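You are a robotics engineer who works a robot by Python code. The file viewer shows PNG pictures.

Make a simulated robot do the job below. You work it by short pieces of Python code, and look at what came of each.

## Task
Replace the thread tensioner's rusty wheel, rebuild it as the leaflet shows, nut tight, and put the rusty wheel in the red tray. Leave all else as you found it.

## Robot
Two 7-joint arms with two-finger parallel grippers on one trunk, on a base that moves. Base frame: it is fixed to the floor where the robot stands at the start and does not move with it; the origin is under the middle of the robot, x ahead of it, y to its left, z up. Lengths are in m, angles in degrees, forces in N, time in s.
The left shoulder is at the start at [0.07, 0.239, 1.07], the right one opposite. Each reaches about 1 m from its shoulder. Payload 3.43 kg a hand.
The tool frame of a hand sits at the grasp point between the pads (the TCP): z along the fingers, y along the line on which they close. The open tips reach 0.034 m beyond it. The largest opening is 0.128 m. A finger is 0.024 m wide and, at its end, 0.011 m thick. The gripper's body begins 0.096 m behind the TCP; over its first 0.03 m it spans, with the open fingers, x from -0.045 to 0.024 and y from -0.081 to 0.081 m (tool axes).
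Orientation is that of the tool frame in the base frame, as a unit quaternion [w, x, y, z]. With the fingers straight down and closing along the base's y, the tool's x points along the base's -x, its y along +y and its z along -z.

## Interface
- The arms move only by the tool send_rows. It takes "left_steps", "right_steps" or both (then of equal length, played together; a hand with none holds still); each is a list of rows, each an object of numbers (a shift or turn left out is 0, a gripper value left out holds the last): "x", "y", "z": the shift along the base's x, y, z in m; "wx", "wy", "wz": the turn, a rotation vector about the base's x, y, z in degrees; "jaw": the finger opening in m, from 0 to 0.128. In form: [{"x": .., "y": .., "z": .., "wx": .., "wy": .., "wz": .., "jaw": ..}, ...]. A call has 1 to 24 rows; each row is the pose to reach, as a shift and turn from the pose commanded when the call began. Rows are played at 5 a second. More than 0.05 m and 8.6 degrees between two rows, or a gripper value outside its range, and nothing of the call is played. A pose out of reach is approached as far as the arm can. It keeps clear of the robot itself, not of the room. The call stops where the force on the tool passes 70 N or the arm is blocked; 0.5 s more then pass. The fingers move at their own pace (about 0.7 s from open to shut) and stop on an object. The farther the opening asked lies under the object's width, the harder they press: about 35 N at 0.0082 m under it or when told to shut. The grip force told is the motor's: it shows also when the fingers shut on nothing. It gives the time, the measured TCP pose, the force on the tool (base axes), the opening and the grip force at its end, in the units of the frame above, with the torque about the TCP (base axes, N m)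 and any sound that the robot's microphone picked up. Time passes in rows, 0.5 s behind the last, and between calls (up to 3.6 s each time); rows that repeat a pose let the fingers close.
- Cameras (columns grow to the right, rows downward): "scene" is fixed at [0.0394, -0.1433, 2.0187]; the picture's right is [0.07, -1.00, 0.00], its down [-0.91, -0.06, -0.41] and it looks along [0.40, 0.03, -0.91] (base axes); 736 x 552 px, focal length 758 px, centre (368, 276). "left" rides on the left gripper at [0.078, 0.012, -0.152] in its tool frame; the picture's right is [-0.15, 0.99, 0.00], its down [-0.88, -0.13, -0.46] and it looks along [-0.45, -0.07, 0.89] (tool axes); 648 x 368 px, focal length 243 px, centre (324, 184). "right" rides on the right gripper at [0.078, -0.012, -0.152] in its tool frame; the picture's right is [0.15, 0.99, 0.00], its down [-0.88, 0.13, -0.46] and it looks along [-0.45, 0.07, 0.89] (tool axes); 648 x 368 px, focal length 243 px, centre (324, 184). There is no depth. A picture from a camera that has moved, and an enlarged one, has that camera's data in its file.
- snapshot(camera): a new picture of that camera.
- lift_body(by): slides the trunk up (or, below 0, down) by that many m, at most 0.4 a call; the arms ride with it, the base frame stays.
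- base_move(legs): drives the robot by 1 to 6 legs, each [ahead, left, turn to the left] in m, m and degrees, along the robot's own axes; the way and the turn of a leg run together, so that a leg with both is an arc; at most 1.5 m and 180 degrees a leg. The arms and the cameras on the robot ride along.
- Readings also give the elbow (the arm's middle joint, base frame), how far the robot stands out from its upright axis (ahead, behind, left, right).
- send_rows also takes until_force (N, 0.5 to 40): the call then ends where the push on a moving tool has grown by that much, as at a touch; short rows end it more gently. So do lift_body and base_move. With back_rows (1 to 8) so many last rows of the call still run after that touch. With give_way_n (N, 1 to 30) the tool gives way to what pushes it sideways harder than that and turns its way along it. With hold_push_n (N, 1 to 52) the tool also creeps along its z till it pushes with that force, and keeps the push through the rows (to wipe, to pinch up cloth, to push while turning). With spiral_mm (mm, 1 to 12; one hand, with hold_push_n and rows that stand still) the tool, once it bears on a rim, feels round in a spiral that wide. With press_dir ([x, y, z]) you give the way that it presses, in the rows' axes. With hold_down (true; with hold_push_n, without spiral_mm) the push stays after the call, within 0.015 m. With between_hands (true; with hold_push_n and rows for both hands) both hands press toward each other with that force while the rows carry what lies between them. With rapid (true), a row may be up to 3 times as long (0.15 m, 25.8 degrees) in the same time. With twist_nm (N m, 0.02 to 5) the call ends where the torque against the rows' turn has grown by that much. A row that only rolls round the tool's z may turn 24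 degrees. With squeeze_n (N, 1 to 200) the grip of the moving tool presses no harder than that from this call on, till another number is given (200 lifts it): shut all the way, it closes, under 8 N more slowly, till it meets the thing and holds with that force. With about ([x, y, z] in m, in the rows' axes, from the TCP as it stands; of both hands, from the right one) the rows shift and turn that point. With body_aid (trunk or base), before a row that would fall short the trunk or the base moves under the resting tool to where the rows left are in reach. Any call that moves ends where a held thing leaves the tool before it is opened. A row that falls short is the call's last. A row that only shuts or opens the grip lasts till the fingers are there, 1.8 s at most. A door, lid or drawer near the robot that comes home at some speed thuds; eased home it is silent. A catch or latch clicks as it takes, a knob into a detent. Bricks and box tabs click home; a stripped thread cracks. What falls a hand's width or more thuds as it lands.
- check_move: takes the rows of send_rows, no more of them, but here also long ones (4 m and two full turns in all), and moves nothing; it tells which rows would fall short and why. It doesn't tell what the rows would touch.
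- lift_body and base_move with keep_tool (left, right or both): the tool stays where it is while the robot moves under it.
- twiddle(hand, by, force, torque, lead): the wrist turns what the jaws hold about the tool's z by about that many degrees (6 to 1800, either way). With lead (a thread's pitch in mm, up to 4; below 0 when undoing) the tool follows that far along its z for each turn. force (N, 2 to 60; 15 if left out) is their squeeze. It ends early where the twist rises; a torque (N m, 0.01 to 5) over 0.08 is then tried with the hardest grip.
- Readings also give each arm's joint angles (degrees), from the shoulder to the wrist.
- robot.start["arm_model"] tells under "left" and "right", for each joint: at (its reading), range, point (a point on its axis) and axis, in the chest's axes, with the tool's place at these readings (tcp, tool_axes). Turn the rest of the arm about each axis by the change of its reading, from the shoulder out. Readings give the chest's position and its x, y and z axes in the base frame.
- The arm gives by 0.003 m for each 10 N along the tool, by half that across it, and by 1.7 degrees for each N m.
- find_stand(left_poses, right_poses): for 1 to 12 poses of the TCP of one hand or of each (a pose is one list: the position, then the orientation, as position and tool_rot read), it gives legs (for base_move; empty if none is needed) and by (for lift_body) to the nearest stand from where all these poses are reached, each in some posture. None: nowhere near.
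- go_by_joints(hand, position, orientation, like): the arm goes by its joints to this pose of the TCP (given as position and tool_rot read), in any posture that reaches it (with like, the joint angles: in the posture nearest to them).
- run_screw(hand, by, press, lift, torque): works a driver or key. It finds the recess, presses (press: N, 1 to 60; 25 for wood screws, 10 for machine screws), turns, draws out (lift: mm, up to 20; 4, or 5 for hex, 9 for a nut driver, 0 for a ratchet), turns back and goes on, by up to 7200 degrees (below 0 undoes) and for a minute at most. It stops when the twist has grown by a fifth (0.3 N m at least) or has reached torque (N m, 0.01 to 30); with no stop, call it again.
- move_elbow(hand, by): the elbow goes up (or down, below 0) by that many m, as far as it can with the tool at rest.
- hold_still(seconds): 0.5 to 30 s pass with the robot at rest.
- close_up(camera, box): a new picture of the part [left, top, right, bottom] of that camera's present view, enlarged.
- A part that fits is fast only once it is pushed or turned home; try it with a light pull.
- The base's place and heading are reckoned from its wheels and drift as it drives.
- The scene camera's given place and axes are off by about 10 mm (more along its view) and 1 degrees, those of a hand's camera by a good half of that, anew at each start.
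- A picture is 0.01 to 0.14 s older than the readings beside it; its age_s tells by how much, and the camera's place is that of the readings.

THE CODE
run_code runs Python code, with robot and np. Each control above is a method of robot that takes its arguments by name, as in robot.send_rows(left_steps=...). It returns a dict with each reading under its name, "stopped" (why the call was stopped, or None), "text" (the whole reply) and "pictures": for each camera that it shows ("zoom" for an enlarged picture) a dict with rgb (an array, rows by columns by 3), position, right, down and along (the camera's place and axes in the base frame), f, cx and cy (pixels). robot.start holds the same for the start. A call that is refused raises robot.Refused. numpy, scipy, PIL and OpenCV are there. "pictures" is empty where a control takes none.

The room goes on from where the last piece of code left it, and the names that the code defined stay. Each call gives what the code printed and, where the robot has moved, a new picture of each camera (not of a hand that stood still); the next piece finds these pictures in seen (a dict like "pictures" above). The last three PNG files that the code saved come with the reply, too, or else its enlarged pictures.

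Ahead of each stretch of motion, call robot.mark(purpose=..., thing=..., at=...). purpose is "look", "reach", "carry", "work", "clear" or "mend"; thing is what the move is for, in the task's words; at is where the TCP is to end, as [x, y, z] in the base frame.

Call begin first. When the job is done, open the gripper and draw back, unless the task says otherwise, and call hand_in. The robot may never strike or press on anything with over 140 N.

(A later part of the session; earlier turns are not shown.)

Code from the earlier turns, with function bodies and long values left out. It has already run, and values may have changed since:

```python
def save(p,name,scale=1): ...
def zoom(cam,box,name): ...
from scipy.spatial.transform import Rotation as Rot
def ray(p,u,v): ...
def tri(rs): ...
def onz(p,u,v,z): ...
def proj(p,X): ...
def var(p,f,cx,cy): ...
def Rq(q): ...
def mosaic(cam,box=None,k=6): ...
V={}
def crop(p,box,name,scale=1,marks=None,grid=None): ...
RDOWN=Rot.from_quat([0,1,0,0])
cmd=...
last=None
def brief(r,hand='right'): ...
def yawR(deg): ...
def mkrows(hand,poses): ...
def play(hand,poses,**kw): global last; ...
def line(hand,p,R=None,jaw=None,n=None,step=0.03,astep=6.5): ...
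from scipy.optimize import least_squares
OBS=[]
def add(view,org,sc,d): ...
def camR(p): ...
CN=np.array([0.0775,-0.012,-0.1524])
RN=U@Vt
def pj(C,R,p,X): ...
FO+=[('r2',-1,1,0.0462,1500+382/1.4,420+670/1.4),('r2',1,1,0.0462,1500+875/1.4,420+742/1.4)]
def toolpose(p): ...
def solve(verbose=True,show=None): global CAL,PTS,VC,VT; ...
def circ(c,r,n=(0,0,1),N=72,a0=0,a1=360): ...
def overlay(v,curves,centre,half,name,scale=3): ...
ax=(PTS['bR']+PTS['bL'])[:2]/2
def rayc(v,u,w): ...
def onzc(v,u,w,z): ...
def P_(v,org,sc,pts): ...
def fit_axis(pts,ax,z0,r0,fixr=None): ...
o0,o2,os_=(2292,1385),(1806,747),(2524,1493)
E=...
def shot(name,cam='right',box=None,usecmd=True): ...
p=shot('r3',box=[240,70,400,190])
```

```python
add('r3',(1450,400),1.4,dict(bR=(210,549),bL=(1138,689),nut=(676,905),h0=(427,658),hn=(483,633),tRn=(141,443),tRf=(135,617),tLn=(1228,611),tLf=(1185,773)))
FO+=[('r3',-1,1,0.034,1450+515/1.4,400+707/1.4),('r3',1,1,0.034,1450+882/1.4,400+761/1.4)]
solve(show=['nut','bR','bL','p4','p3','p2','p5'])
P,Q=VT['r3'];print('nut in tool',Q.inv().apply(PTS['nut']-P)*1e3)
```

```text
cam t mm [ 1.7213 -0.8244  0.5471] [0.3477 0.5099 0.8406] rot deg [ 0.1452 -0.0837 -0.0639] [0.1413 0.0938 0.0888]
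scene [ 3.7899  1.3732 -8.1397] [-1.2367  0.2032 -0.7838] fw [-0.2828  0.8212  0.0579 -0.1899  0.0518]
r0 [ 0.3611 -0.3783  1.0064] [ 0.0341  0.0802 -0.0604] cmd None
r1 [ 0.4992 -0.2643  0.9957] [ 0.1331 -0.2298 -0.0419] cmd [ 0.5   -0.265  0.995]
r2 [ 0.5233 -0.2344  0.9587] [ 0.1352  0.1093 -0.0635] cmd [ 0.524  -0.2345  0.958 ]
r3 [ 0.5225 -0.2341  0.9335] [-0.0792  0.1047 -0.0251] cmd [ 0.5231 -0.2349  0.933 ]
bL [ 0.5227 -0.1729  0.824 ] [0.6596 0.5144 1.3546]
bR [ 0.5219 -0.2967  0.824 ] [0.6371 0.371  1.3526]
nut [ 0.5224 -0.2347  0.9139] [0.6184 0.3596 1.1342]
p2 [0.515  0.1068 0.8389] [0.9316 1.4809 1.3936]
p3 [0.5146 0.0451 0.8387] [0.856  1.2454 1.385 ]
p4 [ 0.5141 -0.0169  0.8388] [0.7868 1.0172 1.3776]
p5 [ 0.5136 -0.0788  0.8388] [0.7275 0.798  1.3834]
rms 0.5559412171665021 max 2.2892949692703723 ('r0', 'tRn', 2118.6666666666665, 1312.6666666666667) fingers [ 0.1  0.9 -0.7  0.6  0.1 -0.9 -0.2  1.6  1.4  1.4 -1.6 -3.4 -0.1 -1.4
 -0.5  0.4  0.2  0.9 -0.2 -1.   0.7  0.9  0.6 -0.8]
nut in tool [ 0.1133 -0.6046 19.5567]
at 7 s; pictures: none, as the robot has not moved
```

```python
robot.mark(purpose='work',thing='nut',at=[0.523,-0.235,0.944])
r=robot.twiddle(hand='right',by=-720,force=20,torque=0.8,lead=-1.0);last=r
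print(r['text'])
```

```text
t: 61.2
left_position: [0.7113, 0.0391, 1.0208]
left_tool_rot: [-0.001, 0.0, 1.0, 0.0]
left_ft_force: [0.6, -0.3, 0.6]
left_mean force: [0.18, 0.02, -0.07]
left_wrist_torque: [0.02, 0.0, -0.05]
left_grip_width: 0.1278
left_finger_force: 0.0
left_joint angles: [95.6, 7.1, -64.4, 60.3, 81.2, -115.5, 52.5]
left_elbow: [0.4966, 0.2626, 1.1222]
right_position: [0.5206, -0.2347, 0.9366]
right_tool_rot: [-0.005, 0.002, 1.0, 0.0]
right_ft_force: [0.2, 0.2, -0.3]
right_mean force: [0.37, -0.13, 0.18]
right_wrist_torque: [0.0, -0.01, -0.03]
right_grip_width: 0.0377
right_finger_force: 0.0
right_joint angles: [82.8, 44.4, -61.4, 117.1, -83.3, 113.2, -106.8]
right_elbow: [0.3961, -0.5178, 1.0378]
trunk travel left (down, up): [-0.546, 0.394]
robot x, y, heading: [0.001, -0.0026, 0.1]
stands out: [0.77, 0.299, 0.349, 0.601]
chest position: [0.0049, -0.0029, 1.065]
chest axes: [[1.0, 0.0, -0.0047], [0.0, 1.0, 0.0011], [0.0047, -0.0011, 1.0]]
fingers rolled: -720.0
strokes: 5
at 61 s; pictures: scene, right
```

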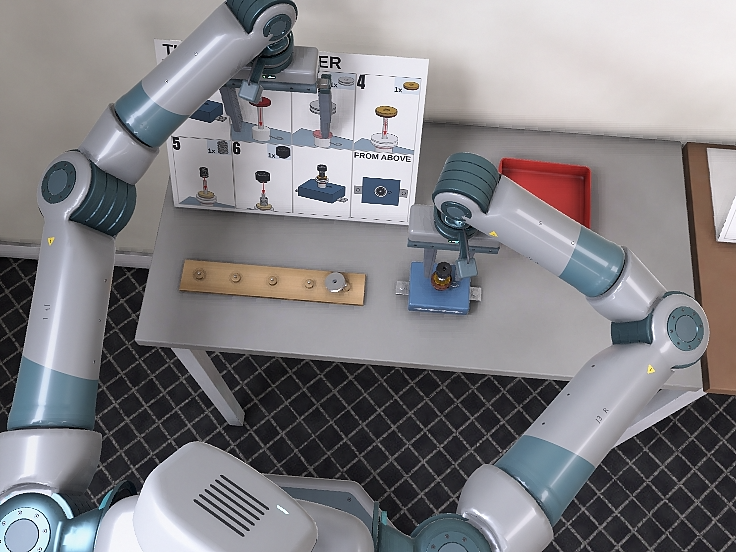

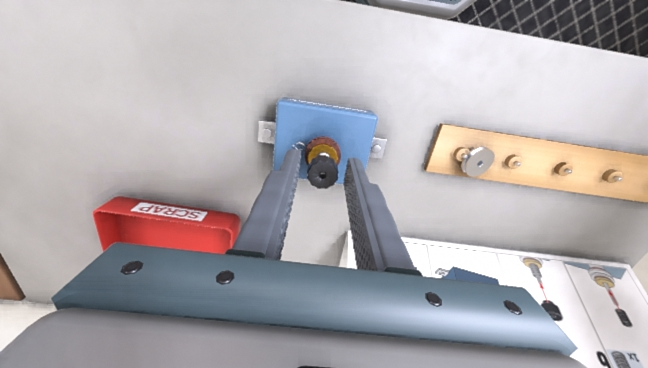

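```python
p=shot('r4',box=[240,85,400,200],usecmd=False)
crop(p,[1450,500,2400,1180],'z1.png',1.4)
print(toolpose(p)[0])
```

```text
[ 0.5224 -0.234   0.9353]
at 61 s; pictures: z1.png
```

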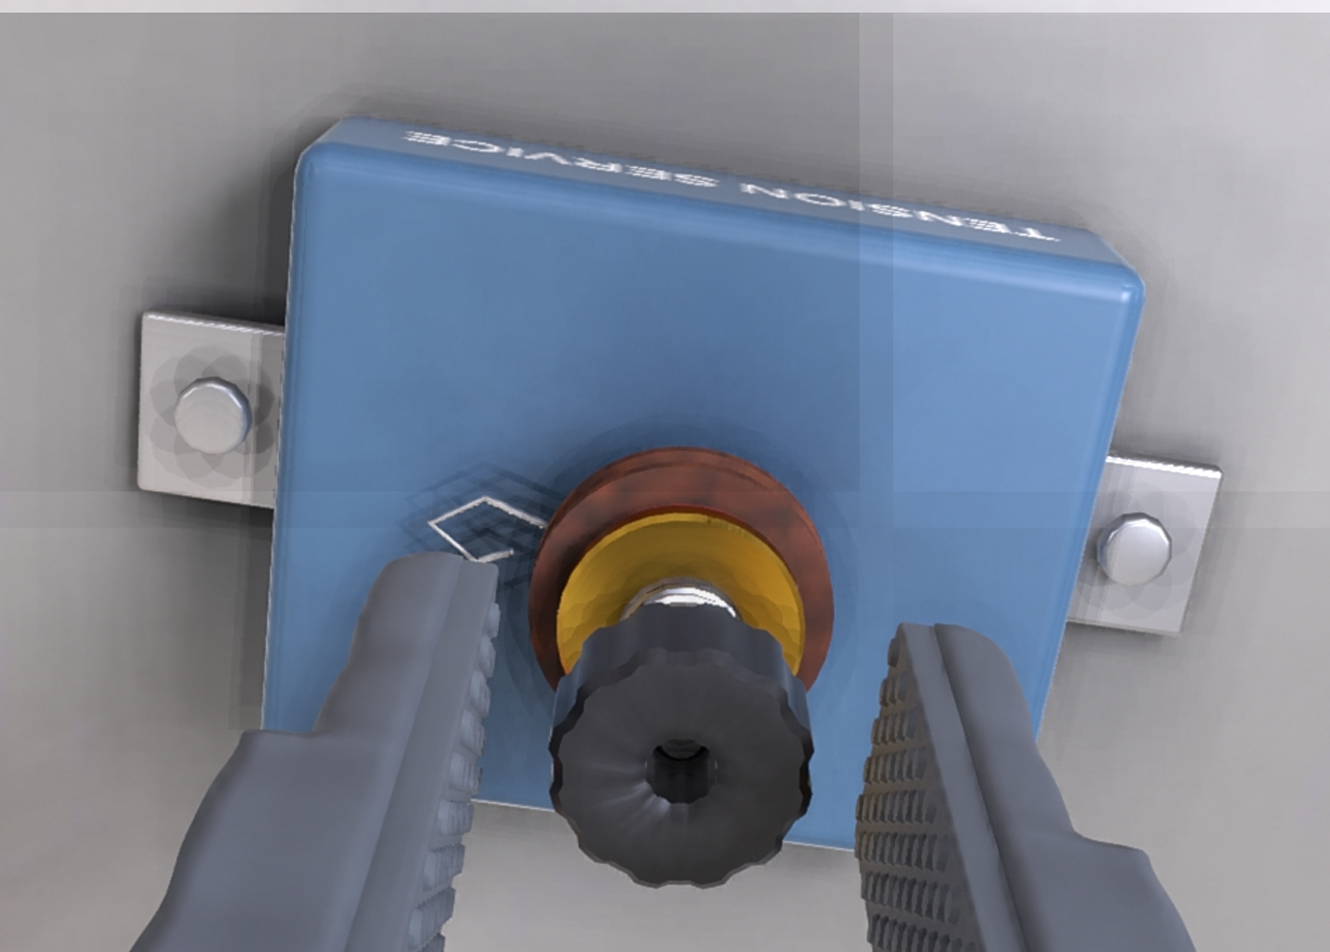

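```python
add('r4',(1450,500),1.4,dict(bR=(213,417),bL=(1135,550),h0=(429,523),hn=(485,497),tRn=(144,314),tRf=(138,487),tLn=(1223,470),tLf=(1181,633)))
solve(show=['nut','bR','bL'])
ax=(PTS['bR']+PTS['bL'])[:2]/2
def on_axis(v,u,w,ax):
    s=least_squares(lambda z:pj(*VC[v],V[v],[*ax,z[0]])-[u,w],[0.9],x_scale=0.001);return s.x[0],s.fun
print(on_axis('r4',1450+681/1.4,500+772/1.4,ax),on_axis('r3',1450+676/1.4,400+905/1.4,ax))
P,Q=VT['r4'];print('axis in tool',Q.inv().apply(np.array([*ax,0.91])-P)*1e3)
```

```text
cam t mm [ 1.6923 -0.7994  0.5454] [0.3442 0.4993 0.8409] rot deg [ 0.1522 -0.0756 -0.0663] [0.1382 0.0928 0.0883]
scene [ 3.9078  1.0081 -8.3211] [-1.2435  0.186  -0.8065] fw [-0.2834  0.8222  0.1511 -0.2402 -0.0193]
r0 [ 0.3611 -0.3783  1.0065] [ 0.0324  0.0767 -0.0438] cmd None
r1 [ 0.4991 -0.2642  0.9958] [ 0.1339 -0.2277 -0.0217] cmd [ 0.5   -0.265  0.995]
r2 [ 0.5232 -0.2344  0.9588] [ 0.1354  0.1125 -0.0427] cmd [ 0.524  -0.2345  0.958 ]
r3 [ 0.5224 -0.2341  0.9336] [-0.0784  0.107  -0.001 ] cmd [ 0.5231 -0.2349  0.933 ]
r4 [ 0.522  -0.2346  0.9354] [ 0.1815  0.5091 -0.3171] cmd None
bL [ 0.5225 -0.1729  0.8242] [0.6311 0.4806 1.3099]
bR [ 0.5217 -0.2966  0.8242] [0.6112 0.3541 1.308 ]
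nut [ 0.5222 -0.2347  0.9141] [0.5946 0.3345 1.1086]
rms 0.5537265309518524 max 2.4827034109037527 ('r0', 'tRn', 2118.6666666666665, 1312.6666666666667) fingers [ 0.1  0.9 -0.7  0.5  0.1 -0.9 -0.2  1.6  1.4  1.3 -1.6 -3.4 -0.1 -1.3
 -0.5  0.4  0.2  0.9 -0.2 -1.   0.7  0.9  0.6 -0.8]
(np.float64(0.9164043700702682), array([-1.0368, -0.0065])) (np.float64(0.9143026514416077), array([-0.5808, -0.0139]))
axis in tool [-0.3753 -0.1944 25.4458]
at 61 s; pictures: none, as the robot has not moved
```

```python
r=robot.twiddle(hand='right',by=-1800,force=20,torque=0.8,lead=-1.0);last=r
brief(r);print(r['text'].split('chest axes')[1])
```

```text
t 114.2 stopped it has come off its thread and is still held p [0.5215, -0.2349, 0.9438] q [-0.01, -0.337, 0.942, 0.0] F [1.4, -0.1, -0.5] T [-0.03, -0.01, -0.01] w 0.0226 gf 20.4 J [88.1, 44.7, -66.1, 115.8, -80.3, 111.6, -146.7]
: [[1.0, 0.0, -0.0047], [0.0, 1.0, 0.0011], [0.0047, -0.0011, 1.0]]
fingers rolled: -760.0
strokes: 5
stopped: it has come off its thread and is still held
at 114 s; pictures: scene, right
```

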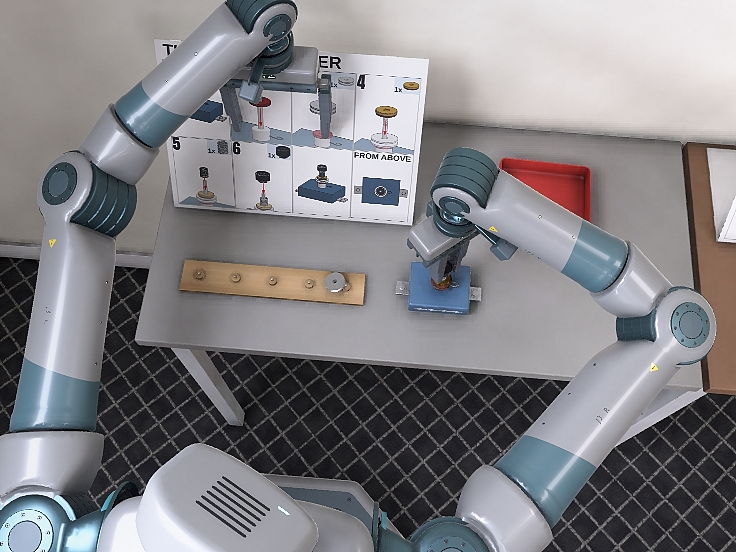

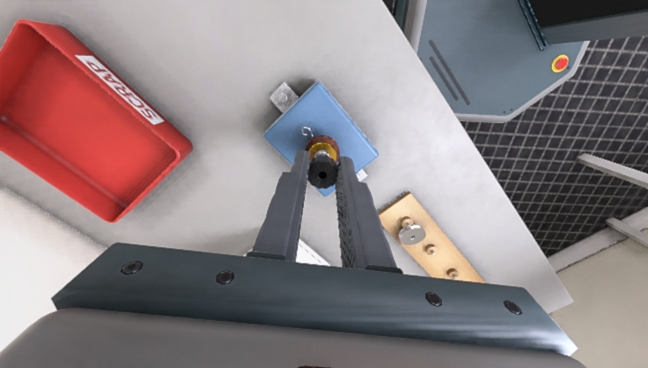

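```python
p=shot('r5',box=[255,72,470,290],usecmd=False)
crop(p,[1560,450,2360,1220],'z1.png',1.5)
crop(p,[2250,1130,2900,1740],'z2.png',1.8)
print(toolpose(p)[0],(toolpose(p)[1]*RDOWN.inv()).as_rotvec(degrees=True))
```

```text
[ 0.5214 -0.2352  0.9427] [ 0.0265  1.2367 39.3131]
at 114 s; pictures: z1.png, z2.png
```

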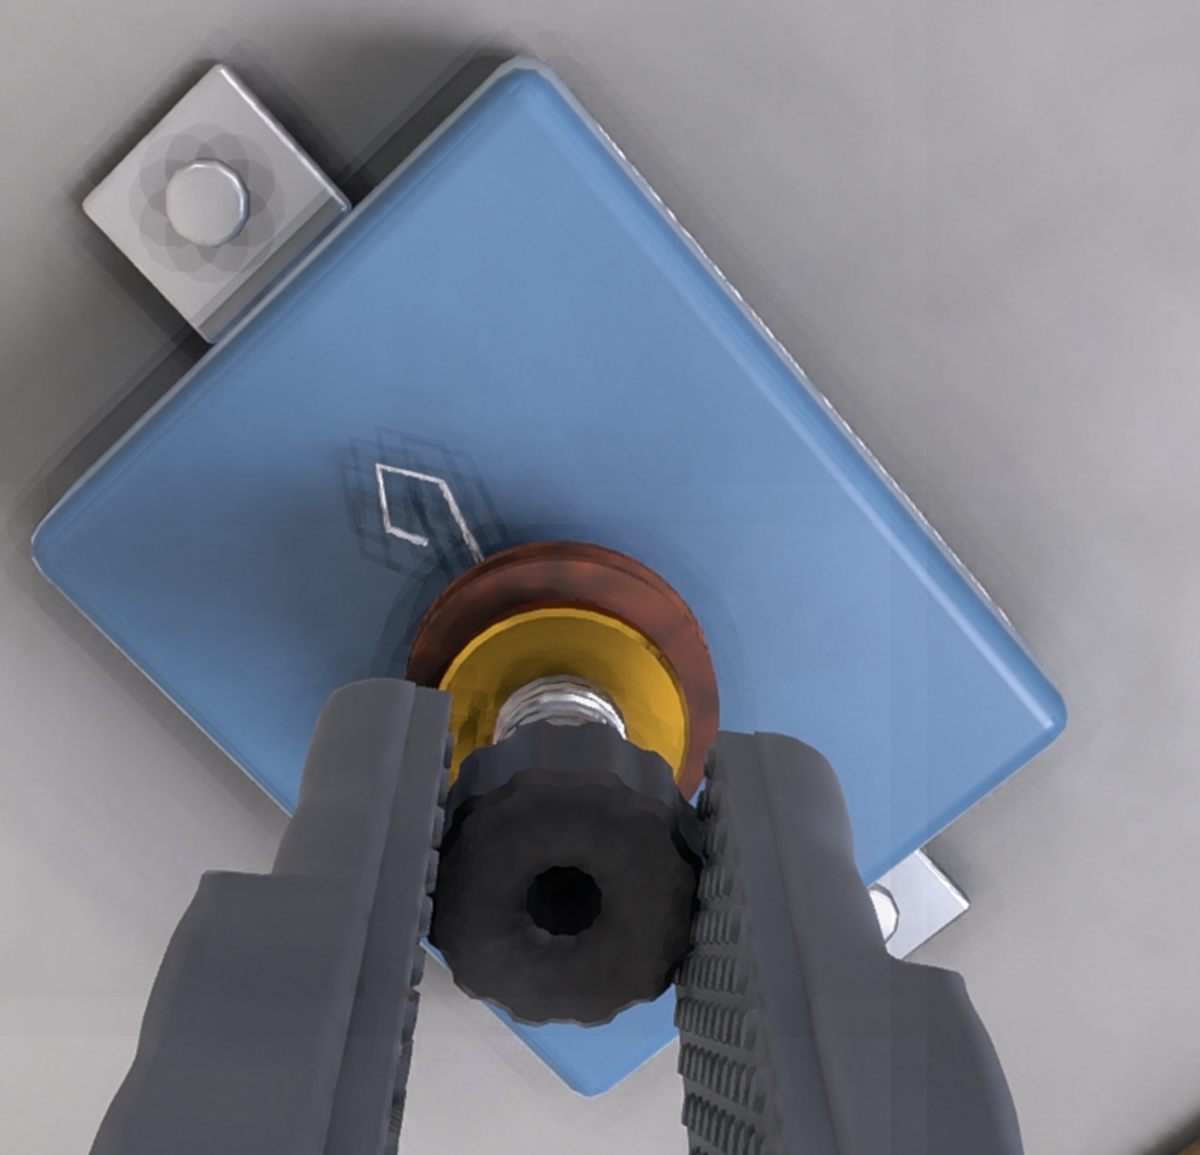

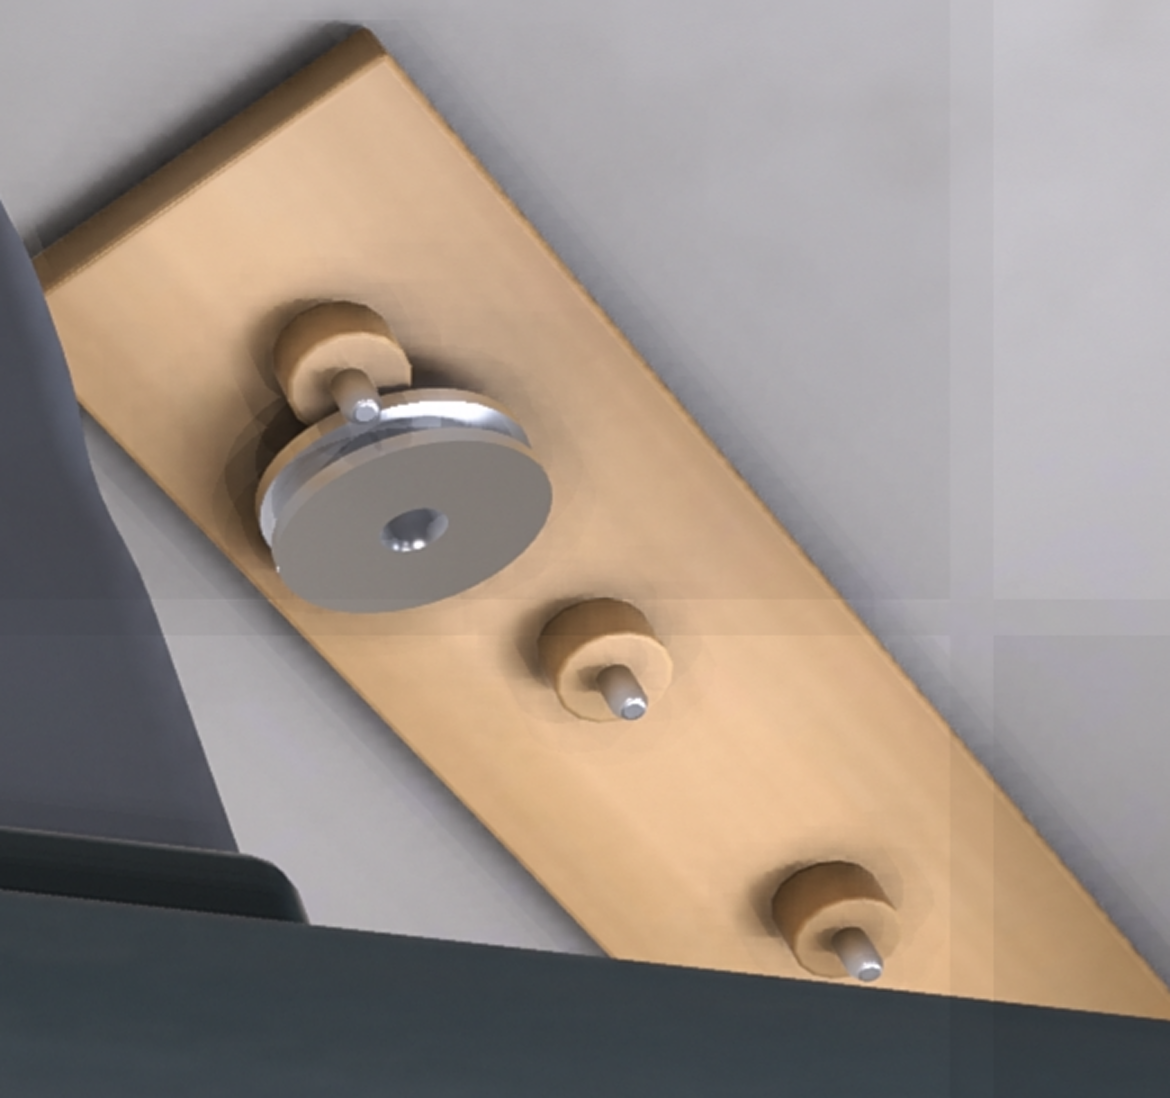

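```python
add('r5',(1560,450),1.5,dict(bR=(207,203),h0=(379,466),hn=(442,482),hf=(388,530),tRn=(220,65),tRf=(83,207),tLn=(969,905)))
add('r5',(2250,1130),1.8,dict(p5=(365,410),p4=(633,709),p3=(869,971)))
solve()
ax=(PTS['bR']+PTS['bL'])[:2]/2
print('nut on axis',on_axis('r5',1560+564/1.5,450+901/1.5,ax))
# peg 4 collar
c4=PTS['p4'][:2]
top=P_('r1',(2500,760),2,[(901,470),(925,415),(985,391),(1033,425),(945,508)])+P_('r5',(2250,1130),1.8,[(553,680),(575,645),(620,631),(660,643),(672,672),(595,721)])
bot=P_('r1',(2500,760),2,[(868,440),(890,395),(950,371)])+P_('r5',(2250,1130),1.8,[(538,650),(560,611),(605,597),(640,610)])
print('collar top',fit_axis(top,c4,0.83,0.0075),'bot',fit_axis(bot,c4,0.822,0.0075))
# new wheel top face
wt=P_('r1',(2500,760),2,[(489,525),(510,450),(560,390),(630,342),(700,327),(745,345),(764,390),(745,455),(690,525),(620,570),(555,583),(505,565)])+\
   P_('r5',(2250,1130),1.8,[(277,560),(300,515),(370,467),(470,441),(530,455),(552,495),(520,555),(440,598),(355,612),(295,595)])+\
   P_('s0',(1060,1540),1.3,[(1155,205),(1175,155),(1240,122),(1290,140),(1309,185),(1290,235),(1225,263),(1175,248)])
def fit_circle(pts,c0,n0,r0,fixr=False):
    def un(x):
        n=np.array([x[3],x[4],1.0]);return x[:3],n/np.linalg.norm(n),(r0 if fixr else x[5])
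    def f(x):
        c,n,r=un(x);out=[]
        for v,a,b in pts:
            o,d=rayc(v,a,b);X=o+d*((c-o)@n)/(d@n);out.append((np.linalg.norm(X-c)-r)*abs(d@n)**0.5)
        return out
    s=least_squares(f,[*c0,n0[0]/n0[2],n0[1]/n0[2],r0],x_scale=[.001,.001,.001,.05,.05,.001]);return un(s.x),np.std(s.fun)*1e3
(wc,wn,wr),e=fit_circle(wt,[0.52,-0.06,0.835],[0.1,0.3,1],0.017)
print(wc,wn,wr,e,'tilt',np.degrees(np.arccos(wn[2])),'dir',np.degrees(np.arctan2(wn[1],wn[0])))
print('peg5 rel',PTS['p5']-wc)
```

```text
cam t mm [ 1.6357 -0.6549  0.6536] [0.3267 0.3878 0.7995] rot deg [ 0.1944 -0.0623 -0.0603] [0.1058 0.0881 0.0869]
scene [ 4.9405  0.6383 -8.3571] [-1.287   0.1719 -0.7943] fw [-0.2943  0.8032  0.0871 -0.2443 -0.085 ]
r0 [ 0.3611 -0.3783  1.0067] [ 0.035   0.0738 -0.0496] cmd None
r1 [ 0.4991 -0.2643  0.9959] [ 0.1373 -0.2266 -0.0284] cmd [ 0.5   -0.265  0.995]
r2 [ 0.5231 -0.2345  0.9589] [ 0.1398  0.1133 -0.0492] cmd [ 0.524  -0.2345  0.958 ]
r3 [ 0.5223 -0.2342  0.9337] [-0.0794  0.1098 -0.0137] cmd [ 0.5231 -0.2349  0.933 ]
r4 [ 0.5219 -0.2347  0.9355] [ 0.1792  0.5122 -0.3287] cmd None
r5 [ 0.5218 -0.2349  0.9429] [ 0.0096  1.2035 39.371 ] cmd None
bL [ 0.5225 -0.173   0.8241] [0.538  0.4539 1.222 ]
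bR [ 0.5217 -0.2967  0.8241] [0.5204 0.3307 1.2198]
h0 [ 0.5218 -0.2648  0.8551] [0.5169 0.3053 1.1473]
hf [ 0.5261 -0.2589  0.8547] [0.5281 0.3157 1.1603]
hn [ 0.5178 -0.2587  0.8552] [0.5092 0.3055 1.1462]
nut [ 0.5221 -0.2348  0.9142] [0.5159 0.3158 1.0308]
p1 [0.5151 0.1684 0.8393] [0.8978 1.5694 1.2603]
p2 [0.5146 0.1065 0.8393] [0.8106 1.3459 1.2493]
p3 [0.5142 0.0448 0.8392] [0.7307 1.1273 1.2429]
p4 [ 0.5137 -0.0171  0.8393] [0.6588 0.9165 1.2333]
p5 [ 0.5132 -0.079   0.8393] [0.5967 0.7162 1.2376]
tLf [ 0.534  -0.1634  0.8218] [0.5701 0.4819 1.1988]
tLn [ 0.5109 -0.1634  0.8217] [0.5274 0.4785 1.1974]
tRf [ 0.5332 -0.3066  0.8219] [0.5483 0.3456 1.1876]
tRn [ 0.51   -0.3064  0.8218] [0.5096 0.3374 1.1852]
rms 0.5731771599605593 max 2.333249172155263 ('r0', 'tRn', 2118.6666666666665, 1312.6666666666667) fingers [ 0.1  0.9 -0.8  0.5  0.2 -0.9 -0.1  1.6  1.5  1.3 -1.5 -3.4 -0.  -1.4
 -0.4  0.4  0.3  0.9 -0.2 -1.   0.8  0.9  0.5 -0.8]
nut on axis (np.float64(0.9231105296514562), array([-1.7685,  0.0103]))
collar top (array([0.8333, 0.0075]), np.float64(0.20301371982478933)) bot (array([0.8265, 0.0071]), np.float64(0.12863272914922946))
[ 0.5183 -0.0599  0.8394] [0.0969 0.2683 0.9584] 0.01707723230355092 0.3136785852325017 tilt 16.575641099581063 dir 70.14444839811016
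peg5 rel [-0.0051 -0.0191 -0.0002]
at 114 s; pictures: none, as the robot has not moved
```

```python
zt=0.819
BL=onzc('s0',176*6,205*6,zt);BR=onzc('s0',412.5*6,225*6,zt);print(BL,BR,np.linalg.norm(BL-BR))
w=np.linalg.norm(BL-BR)
s=least_squares(lambda z:np.linalg.norm(onzc('s0',155*6,39*6,z[0])-onzc('s0',428.5*6,59*6,z[0]))-w,[1.0]);print(onzc('s0',155*6,39*6,s.x[0]),onzc('s0',428.5*6,59*6,s.x[0]))
for uv in [(498,157),(592,164),(590,236),(494,228)]: print('tray rim',onzc('s0',uv[0]*6,uv[1]*6,zt+0.03))
cmd['right']['p']=np.array([0.5222,-0.2351,0.9428]);cmd['right']['R']=Rq(last['right_tool_rot'])
def chk(hand,poses): print(robot.check_move(**{hand+'_steps':mkrows(hand,poses)})['text'])
chk('right',[([0.5222,-0.2351,0.97],cmd['right']['R'],None),([0.5146,0.045,0.92],RDOWN,None),([0.5146,0.1065,0.91],RDOWN,None),([0.5146,0.1065,0.868],RDOWN,None)])
chk('left',[([0.69,0.07,1.035],RDOWN,None),([0.62,0.20,1.04],RDOWN,None),([0.55,0.36,1.04],RDOWN,None)])
```

```text
[0.6487 0.2346 0.819 ] [ 0.6433 -0.1844  0.819 ] 0.4190112464954511
[0.7986 0.2347 1.0767] [ 0.7959 -0.1843  1.0767]
tray rim [ 0.7752 -0.3277  0.849 ]
tray rim [ 0.7745 -0.4942  0.849 ]
tray rim [ 0.6319 -0.4857  0.849 ]
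tray rim [ 0.6338 -0.3224  0.849 ]
every row is in reach
every row is in reach
at 114 s; pictures: scene
```

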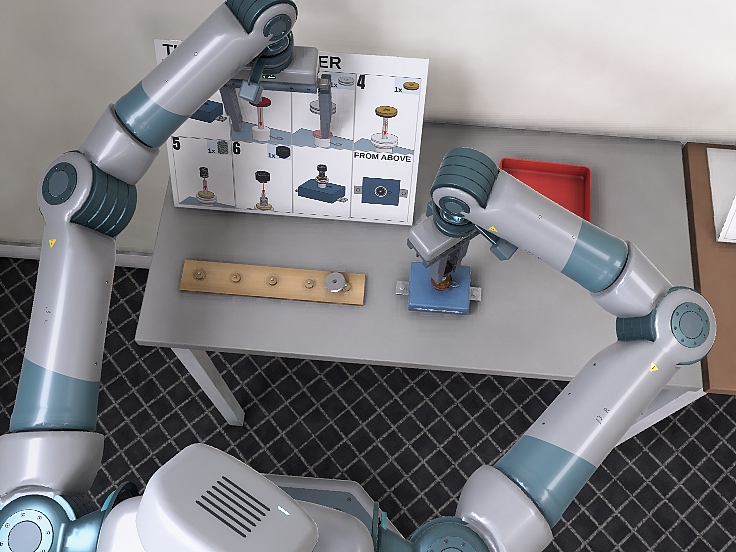

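```python
from scipy.interpolate import PchipInterpolator
def path(hand,wps):
    # wps: list of (row number, position, rotation, jaw); smooth through all
    c=cmd[hand];ts=[0]+[w[0] for w in wps]
    P=[c['p']]+[np.array(w[1],float) for w in wps]
    W=[np.zeros(3)]+[(w[2]*c['R'].inv()).as_rotvec() for w in wps]
    usej=any(w[3] is not None for w in wps);J=[c['jaw']]
    for w in wps: J.append(J[-1] if w[3] is None else w[3])
    Y=np.hstack([P,W,np.array(J)[:,None]])
    f=PchipInterpolator([-1]+ts+[ts[-1]+1],np.vstack([Y[0],Y,Y[-1]]))
    return [(y[:3],Rot.from_rotvec(y[3:6])*c['R'],float(y[6]) if usej else None) for y in f(np.arange(1,ts[-1]+1))]
def steps(hand,ps):
    c=cmd[hand];P=np.array([c['p']]+[p[0] for p in ps]);Rs=[c['R']]+[p[1] for p in ps]
    print('max step',np.linalg.norm(np.diff(P,axis=0),axis=1).max(),max(np.degrees((b*a.inv()).magnitude()) for a,b in zip(Rs,Rs[1:])))
P,Q=VT['r5'];nut_t=Q.inv().apply(np.array([*ax,0.9231])-P);print(nut_t)
R5=cmd['right']['R'];p0=cmd['right']['p']
rp=path('right',[(4,p0+[0,0,0.018],R5,None),(7,[0.521,-0.205,0.968],yawR(32),None),(13,[0.516,0.01,0.935],yawR(7),None),(17,[0.5152,0.100,0.897],RDOWN,None),(19,[0.5152,0.1060,0.884],RDOWN,None)])
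lp=path('left',[(3,[0.695,0.06,1.03],RDOWN,None),(13,[0.57,0.33,1.04],RDOWN,None),(19,[0.57,0.33,1.04],RDOWN,None)])
steps('right',rp);steps('left',lp)
print(robot.check_move(right_steps=mkrows('right',rp),left_steps=mkrows('left',lp))['text'])
robot.mark(purpose='carry',thing='nut',at=[0.515,0.106,0.869])
r=robot.send_rows(right_steps=mkrows('right',rp),left_steps=mkrows('left',lp));last=r
brief(r);brief(r,'left')
if r['stopped'] is None:
    cmd['right'].update(p=rp[-1][0],R=rp[-1][1]);cmd['left'].update(p=lp[-1][0],R=lp[-1][1])
```

```text
[-0.0006 -0.0003  0.0198]
max step 0.0440341160275388 4.868090165861978
max step 0.0417763665124872 0.05517369521396354
every row is in reach
t 119.3 stopped None p [0.5146, 0.1069, 0.885] q [-0.001, 0.0, 1.0, 0.0] F [0.0, -0.3, 0.0] T [0.01, 0.01, -0.03] w 0.0219 gf 34.2 J [100.0, 3.5, -90.7, 96.2, -80.2, 88.7, -87.6]
t 119.3 stopped None p [0.5711, 0.3321, 1.042] q [-0.001, 0.0, 1.0, -0.001] F [-0.2, 0.6, -0.1] T [0.02, -0.02, 0.0] w 0.1278 gf 0.0 J [116.8, 51.3, -92.9, 98.5, 109.4, -105.1, 49.3]
at 119 s; pictures: scene, right, left
```

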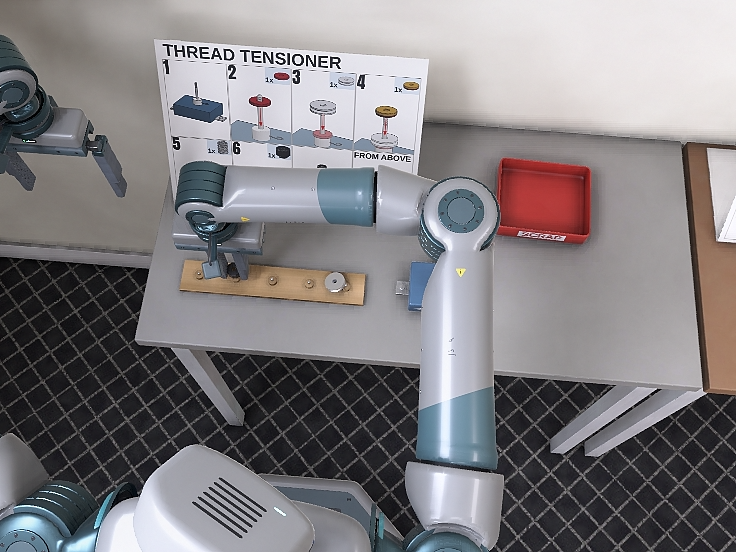

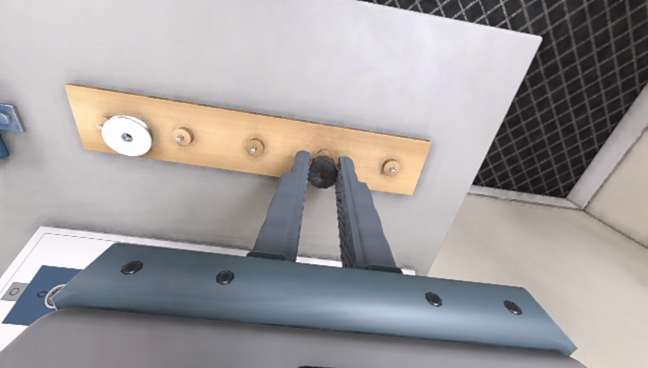

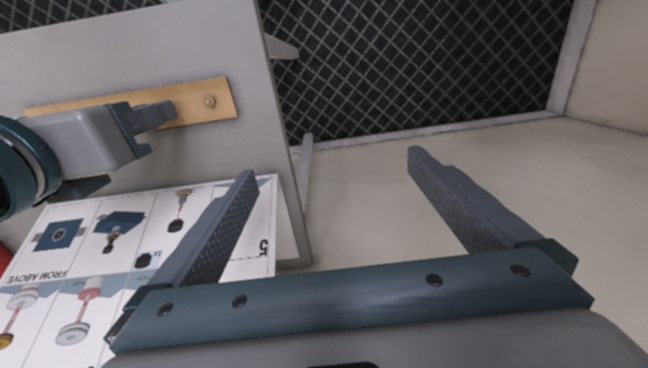

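```python
z=zoom('scene',[160,55,360,150],'z1.png')
p=shot('r6',box=[60,80,440,200])
crop(p,[500,620,1250,1020],'z2.png',2)
crop(p,[1400,740,2500,1200],'z3.png',1.4)
```

```text
z1.png (552, 736, 3) {'position': array([ 0.0394, -0.1433,  2.0187]), 'right': array([ 0.0655, -0.9978,  0.    ]), 'down': array([-0.9121, -0.0599, -0.4056]), 'along': array([ 0.4047,  0.0266, -0.9141]), 'f': 2790.6, 'cx': 765.4, 'cy': 914.5, 'age_s': 0.029}
at 119 s; pictures: z1.png, z2.png, z3.png
```

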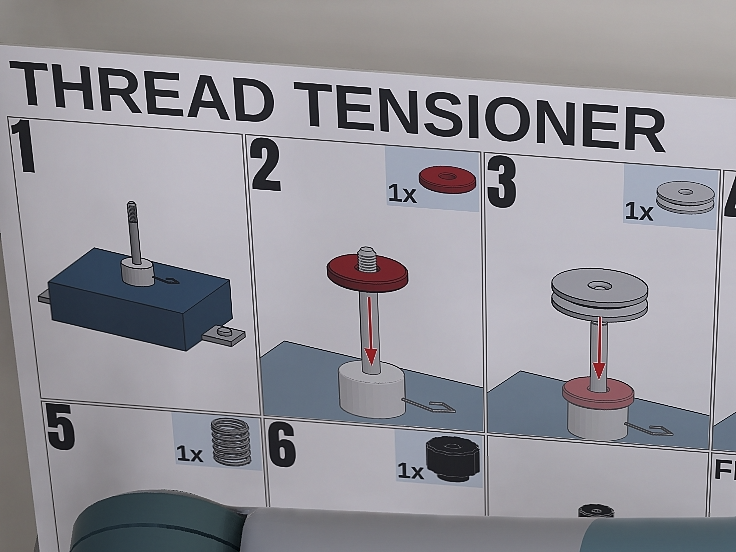

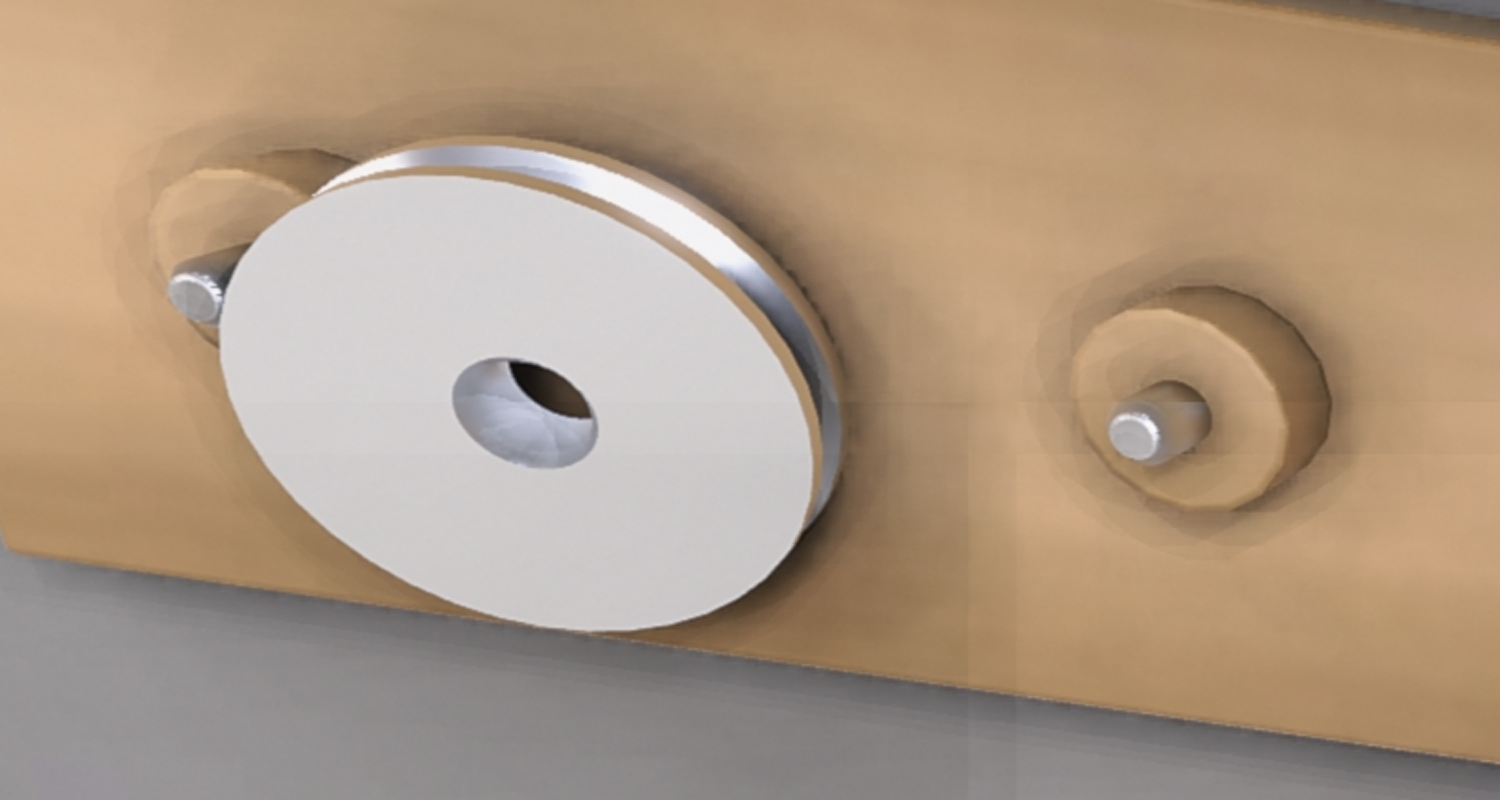

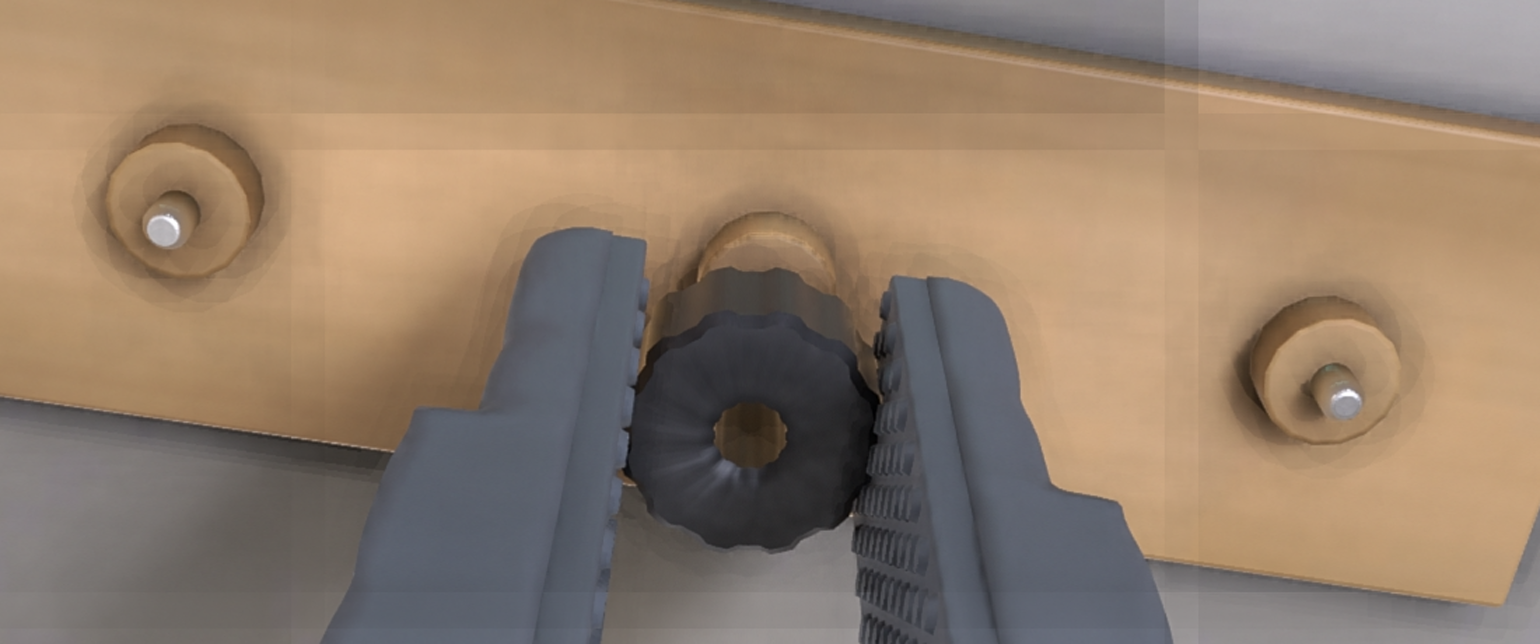

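```python
add('r6',(500,620),2,dict(p5=(195,298),p4=(1134,437)))
add('r6',(1400,740),1.4,dict(p3=(163,230),p1=(1344,404)))
solve(show=['p1','p2','p3','p4','p5','nut','bL','bR'])
ax=(PTS['bR']+PTS['bL'])[:2]/2
def tool_pt(v,u,w,zt):
    p=V[v];d=RT@np.array([(u-p['cx'])/p['f'],(w-p['cy'])/p['f'],1]);return CT+d*(zt-CT[2])/d[2]
P,Q=VT['r5'];zn=Q.inv().apply(np.array([*ax,on_axis('r5',1560+564/1.5,450+901/1.5,ax)[0]])-P)[2]
nt=tool_pt('r6',1400+750/1.4,740+434/1.4,zn);print('nut top in tool',nt*1e3)
P,Q=VT['r6'];print('nut bottom',P+Q.apply(nt+[0,0,0.016]),'peg',PTS['p2'],(PTS['p1']+PTS['p3'])/2)
c4=PTS['p4'][:2]
top+=P_('r6',(500,620),2,[(1071,385),(1100,325),(1165,308),(1240,345),(1288,420),(1270,490),(1205,510),(1110,465)])
bot+=P_('r6',(500,620),2,[(1200,286),(1270,310),(1320,365),(1331,410)])
print('collar top',fit_axis(top,c4,0.83,0.0075),'bot',fit_axis(bot,c4,0.822,0.0075))
wt+=P_('r6',(500,620),2,[(220,340),(250,248),(330,190),(440,175),(570,197),(690,268),(785,375),(813,470),(780,570),(690,620),(600,631),(450,598),(320,512),(245,420)])
(wc,wn,wr),e=fit_circle(wt,wc,wn,0.017)
print(wc,wn,wr,e,'tilt',np.degrees(np.arccos(wn[2])),'dir',np.degrees(np.arctan2(wn[1],wn[0])))
```

```text
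cam t mm [ 1.5765 -0.6281  0.6706] [0.2365 0.3804 0.8003] rot deg [ 0.2023 -0.048  -0.0411] [0.1036 0.0619 0.071 ]
scene [ 3.4439  0.5047 -5.0666] [-1.2833  0.1464 -0.7798] fw [-0.2956  0.8005  0.2715 -0.3908 -0.1043]
r0 [ 0.3608 -0.3787  1.0067] [ 0.0349  0.0846 -0.0318] cmd None
r1 [ 0.499  -0.2644  0.9959] [ 0.1359 -0.2271 -0.0282] cmd [ 0.5   -0.265  0.995]
r2 [ 0.5231 -0.2344  0.9589] [ 0.1356  0.1107 -0.0521] cmd [ 0.524  -0.2345  0.958 ]
r3 [ 0.5223 -0.2341  0.9336] [-0.0783  0.1063 -0.0139] cmd [ 0.5231 -0.2349  0.933 ]
r4 [ 0.5219 -0.2347  0.9355] [ 0.1833  0.5099 -0.3285] cmd None
r5 [ 0.5218 -0.2349  0.9429] [ 0.0081  1.2    39.3642] cmd None
r6 [0.5158 0.1068 0.8844] [0.0011 0.1215 0.0688] cmd [0.5152 0.106  0.884 ]
bL [ 0.5227 -0.1727  0.8233] [0.4621 0.3209 0.9812]
bR [ 0.5218 -0.2968  0.8233] [0.48  0.312 0.98 ]
nut [ 0.5223 -0.2347  0.9136] [0.4555 0.2866 0.8998]
p1 [0.5154 0.17   0.8384] [0.6446 0.6567 0.9008]
p2 [0.5149 0.1079 0.8384] [0.5932 0.5917 0.8944]
p3 [0.5145 0.0459 0.8382] [0.534  0.4662 0.8827]
p4 [ 0.514  -0.0162  0.8383] [0.4923 0.3991 0.8771]
p5 [ 0.5135 -0.0783  0.8383] [0.4631 0.3495 0.8788]
rms 0.5635811961887193 max 2.225429663436387 ('r0', 'tRn', 2118.6666666666665, 1312.6666666666667) fingers [ 0.   1.  -0.8  0.7  0.2 -1.  -0.   1.5  1.5  1.4 -1.5 -3.3 -0.  -1.4
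 -0.4  0.3  0.3  0.9 -0.2 -1.   0.8  0.9  0.6 -0.8]
nut top in tool [-0.7233 -0.1034 20.3423]
nut bottom [0.5164 0.1067 0.8481] peg [0.5149 0.1079 0.8384] [0.515  0.1079 0.8383]
collar top (array([0.8322, 0.0075]), np.float64(0.18014772122145614)) bot (array([0.8256, 0.0073]), np.float64(0.141221086608162))
[ 0.5189 -0.0585  0.8375] [0.098  0.2498 0.9633] 0.01697320296288874 0.3743224177635611 tilt 15.563407689724123 dir 68.56928150581109
at 119 s; pictures: none, as the robot has not moved
```

```python
xy=np.array([0.5137,0.1072])
ps=[([*xy,z],RDOWN,None) for z in (0.881,0.877,0.873,0.870,0.868,0.8665,0.865)]
r=play('right',ps,until_force=3.0)
p=shot('r7',box=[230,125,410,205],usecmd=False)
crop(p,[1400,740,2500,1200],'z3.png',1.4);print(toolpose(p)[0])
```

```text
t 121.2 stopped stopped in row 7 (right hand): the force on the tool changed by as much as was asked; the commanded pose now lies on the row's line, as far along as the tool got p [0.5125, 0.1072, 0.8706] q [-0.002, 0.0, 1.0, 0.0] F [0.7, -0.2, 0.2] T [0.0, 0.01, 0.02] w 0.0219 gf 34.3 J [98.9, 3.4, -91.5, 96.7, -81.4, 87.9, -87.0]
[0.5126 0.1073 0.8698]
at 121 s; pictures: scene, right, z3.png
```

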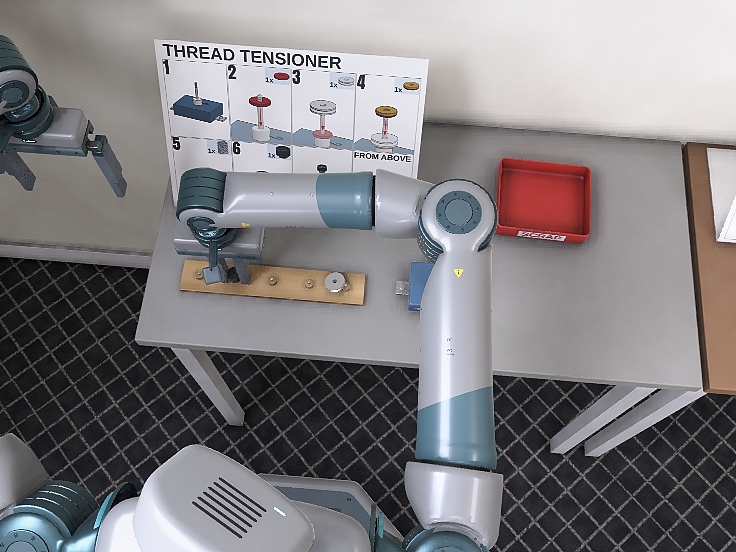

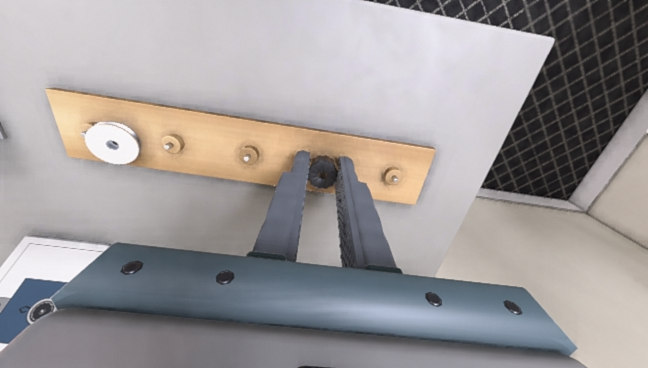

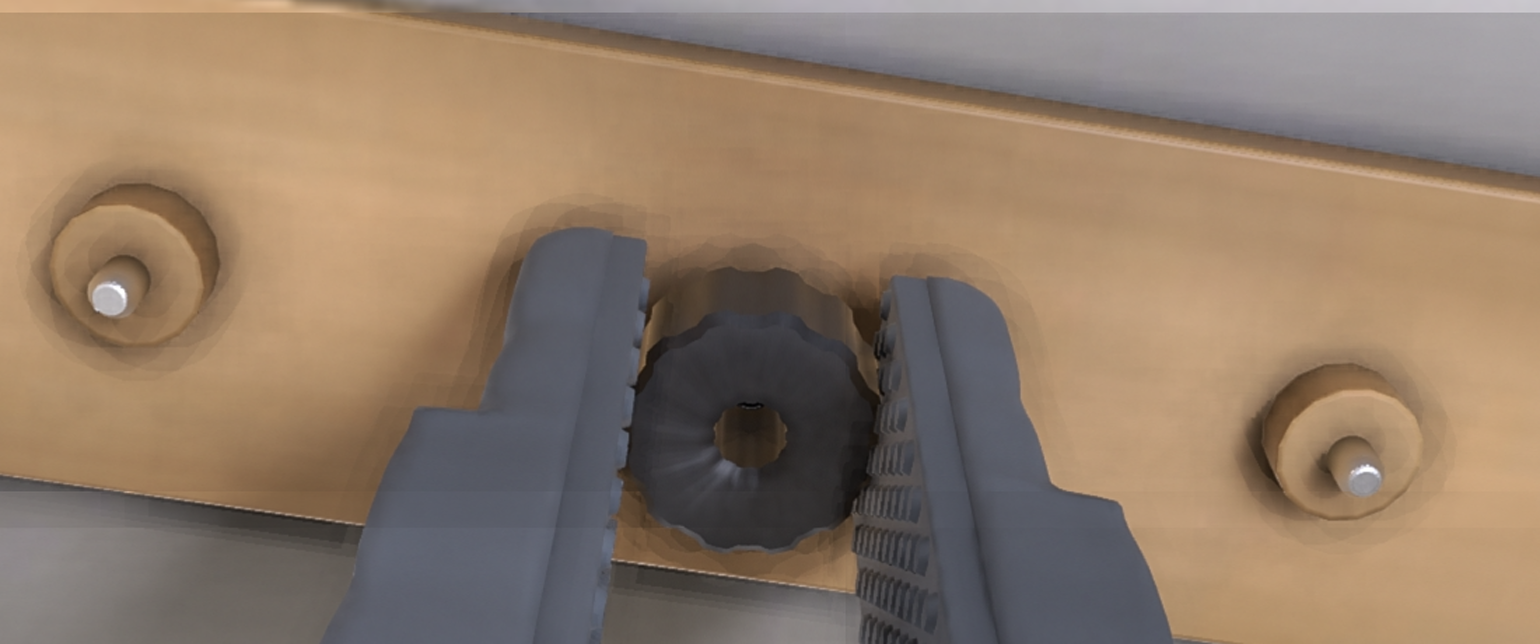

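```python
add('r7',(1400,740),1.4,dict(p3=(109,299),p1=(1364,481)))
solve(verbose=False);print(VT['r7'][0])
cmd['right'].update(p=np.array([0.5137,0.1072,0.8698]),R=RDOWN,jaw=0.022)
robot.mark(purpose='clear',thing='nut',at=[0.514,0.107,0.90])
p0=cmd['right']['p']
r=play('right',[(p0,RDOWN,0.030),(p0,RDOWN,0.034),(p0+[0,0,0.004],RDOWN,0.034),(p0+[0,0,0.016],RDOWN,0.034),(p0+[0,-0.002,0.034],RDOWN,0.034)])
robot.mark(purpose='reach',thing='spring',at=[0.5227,-0.235,0.918])
ps=path('right',[(3,[0.516,0.055,0.94],RDOWN,0.032),(8,[0.521,-0.14,0.965],RDOWN,0.028),(12,[0.5228,-0.2352,0.953],RDOWN,0.028)]);steps('right',ps)
r=play('right',ps)
p=shot('r8',box=[240,85,400,200])
crop(p,[1450,500,2400,1180],'z1.png',1.4)
```

```text
[0.5132 0.1076 0.87  ]
t 122.7 stopped None p [0.5127, 0.1063, 0.9053] q [-0.002, 0.0, 1.0, -0.001] F [0.2, 0.1, -1.0] T [0.0, 0.03, 0.03] w 0.0342 gf 0.0 J [101.3, 3.5, -89.3, 95.8, -78.7, 90.2, -87.7]
max step 0.045613500839107035 0.0
t 126.3 stopped None p [0.5206, -0.2355, 0.9539] q [0.0, 0.0, 1.0, -0.001] F [0.1, 0.1, 1.0] T [0.0, -0.01, -0.05] w 0.028 gf 0.0 J [103.4, 47.6, -84.8, 116.0, -75.4, 99.4, -110.1]
at 126 s; pictures: scene, right, z1.png
```

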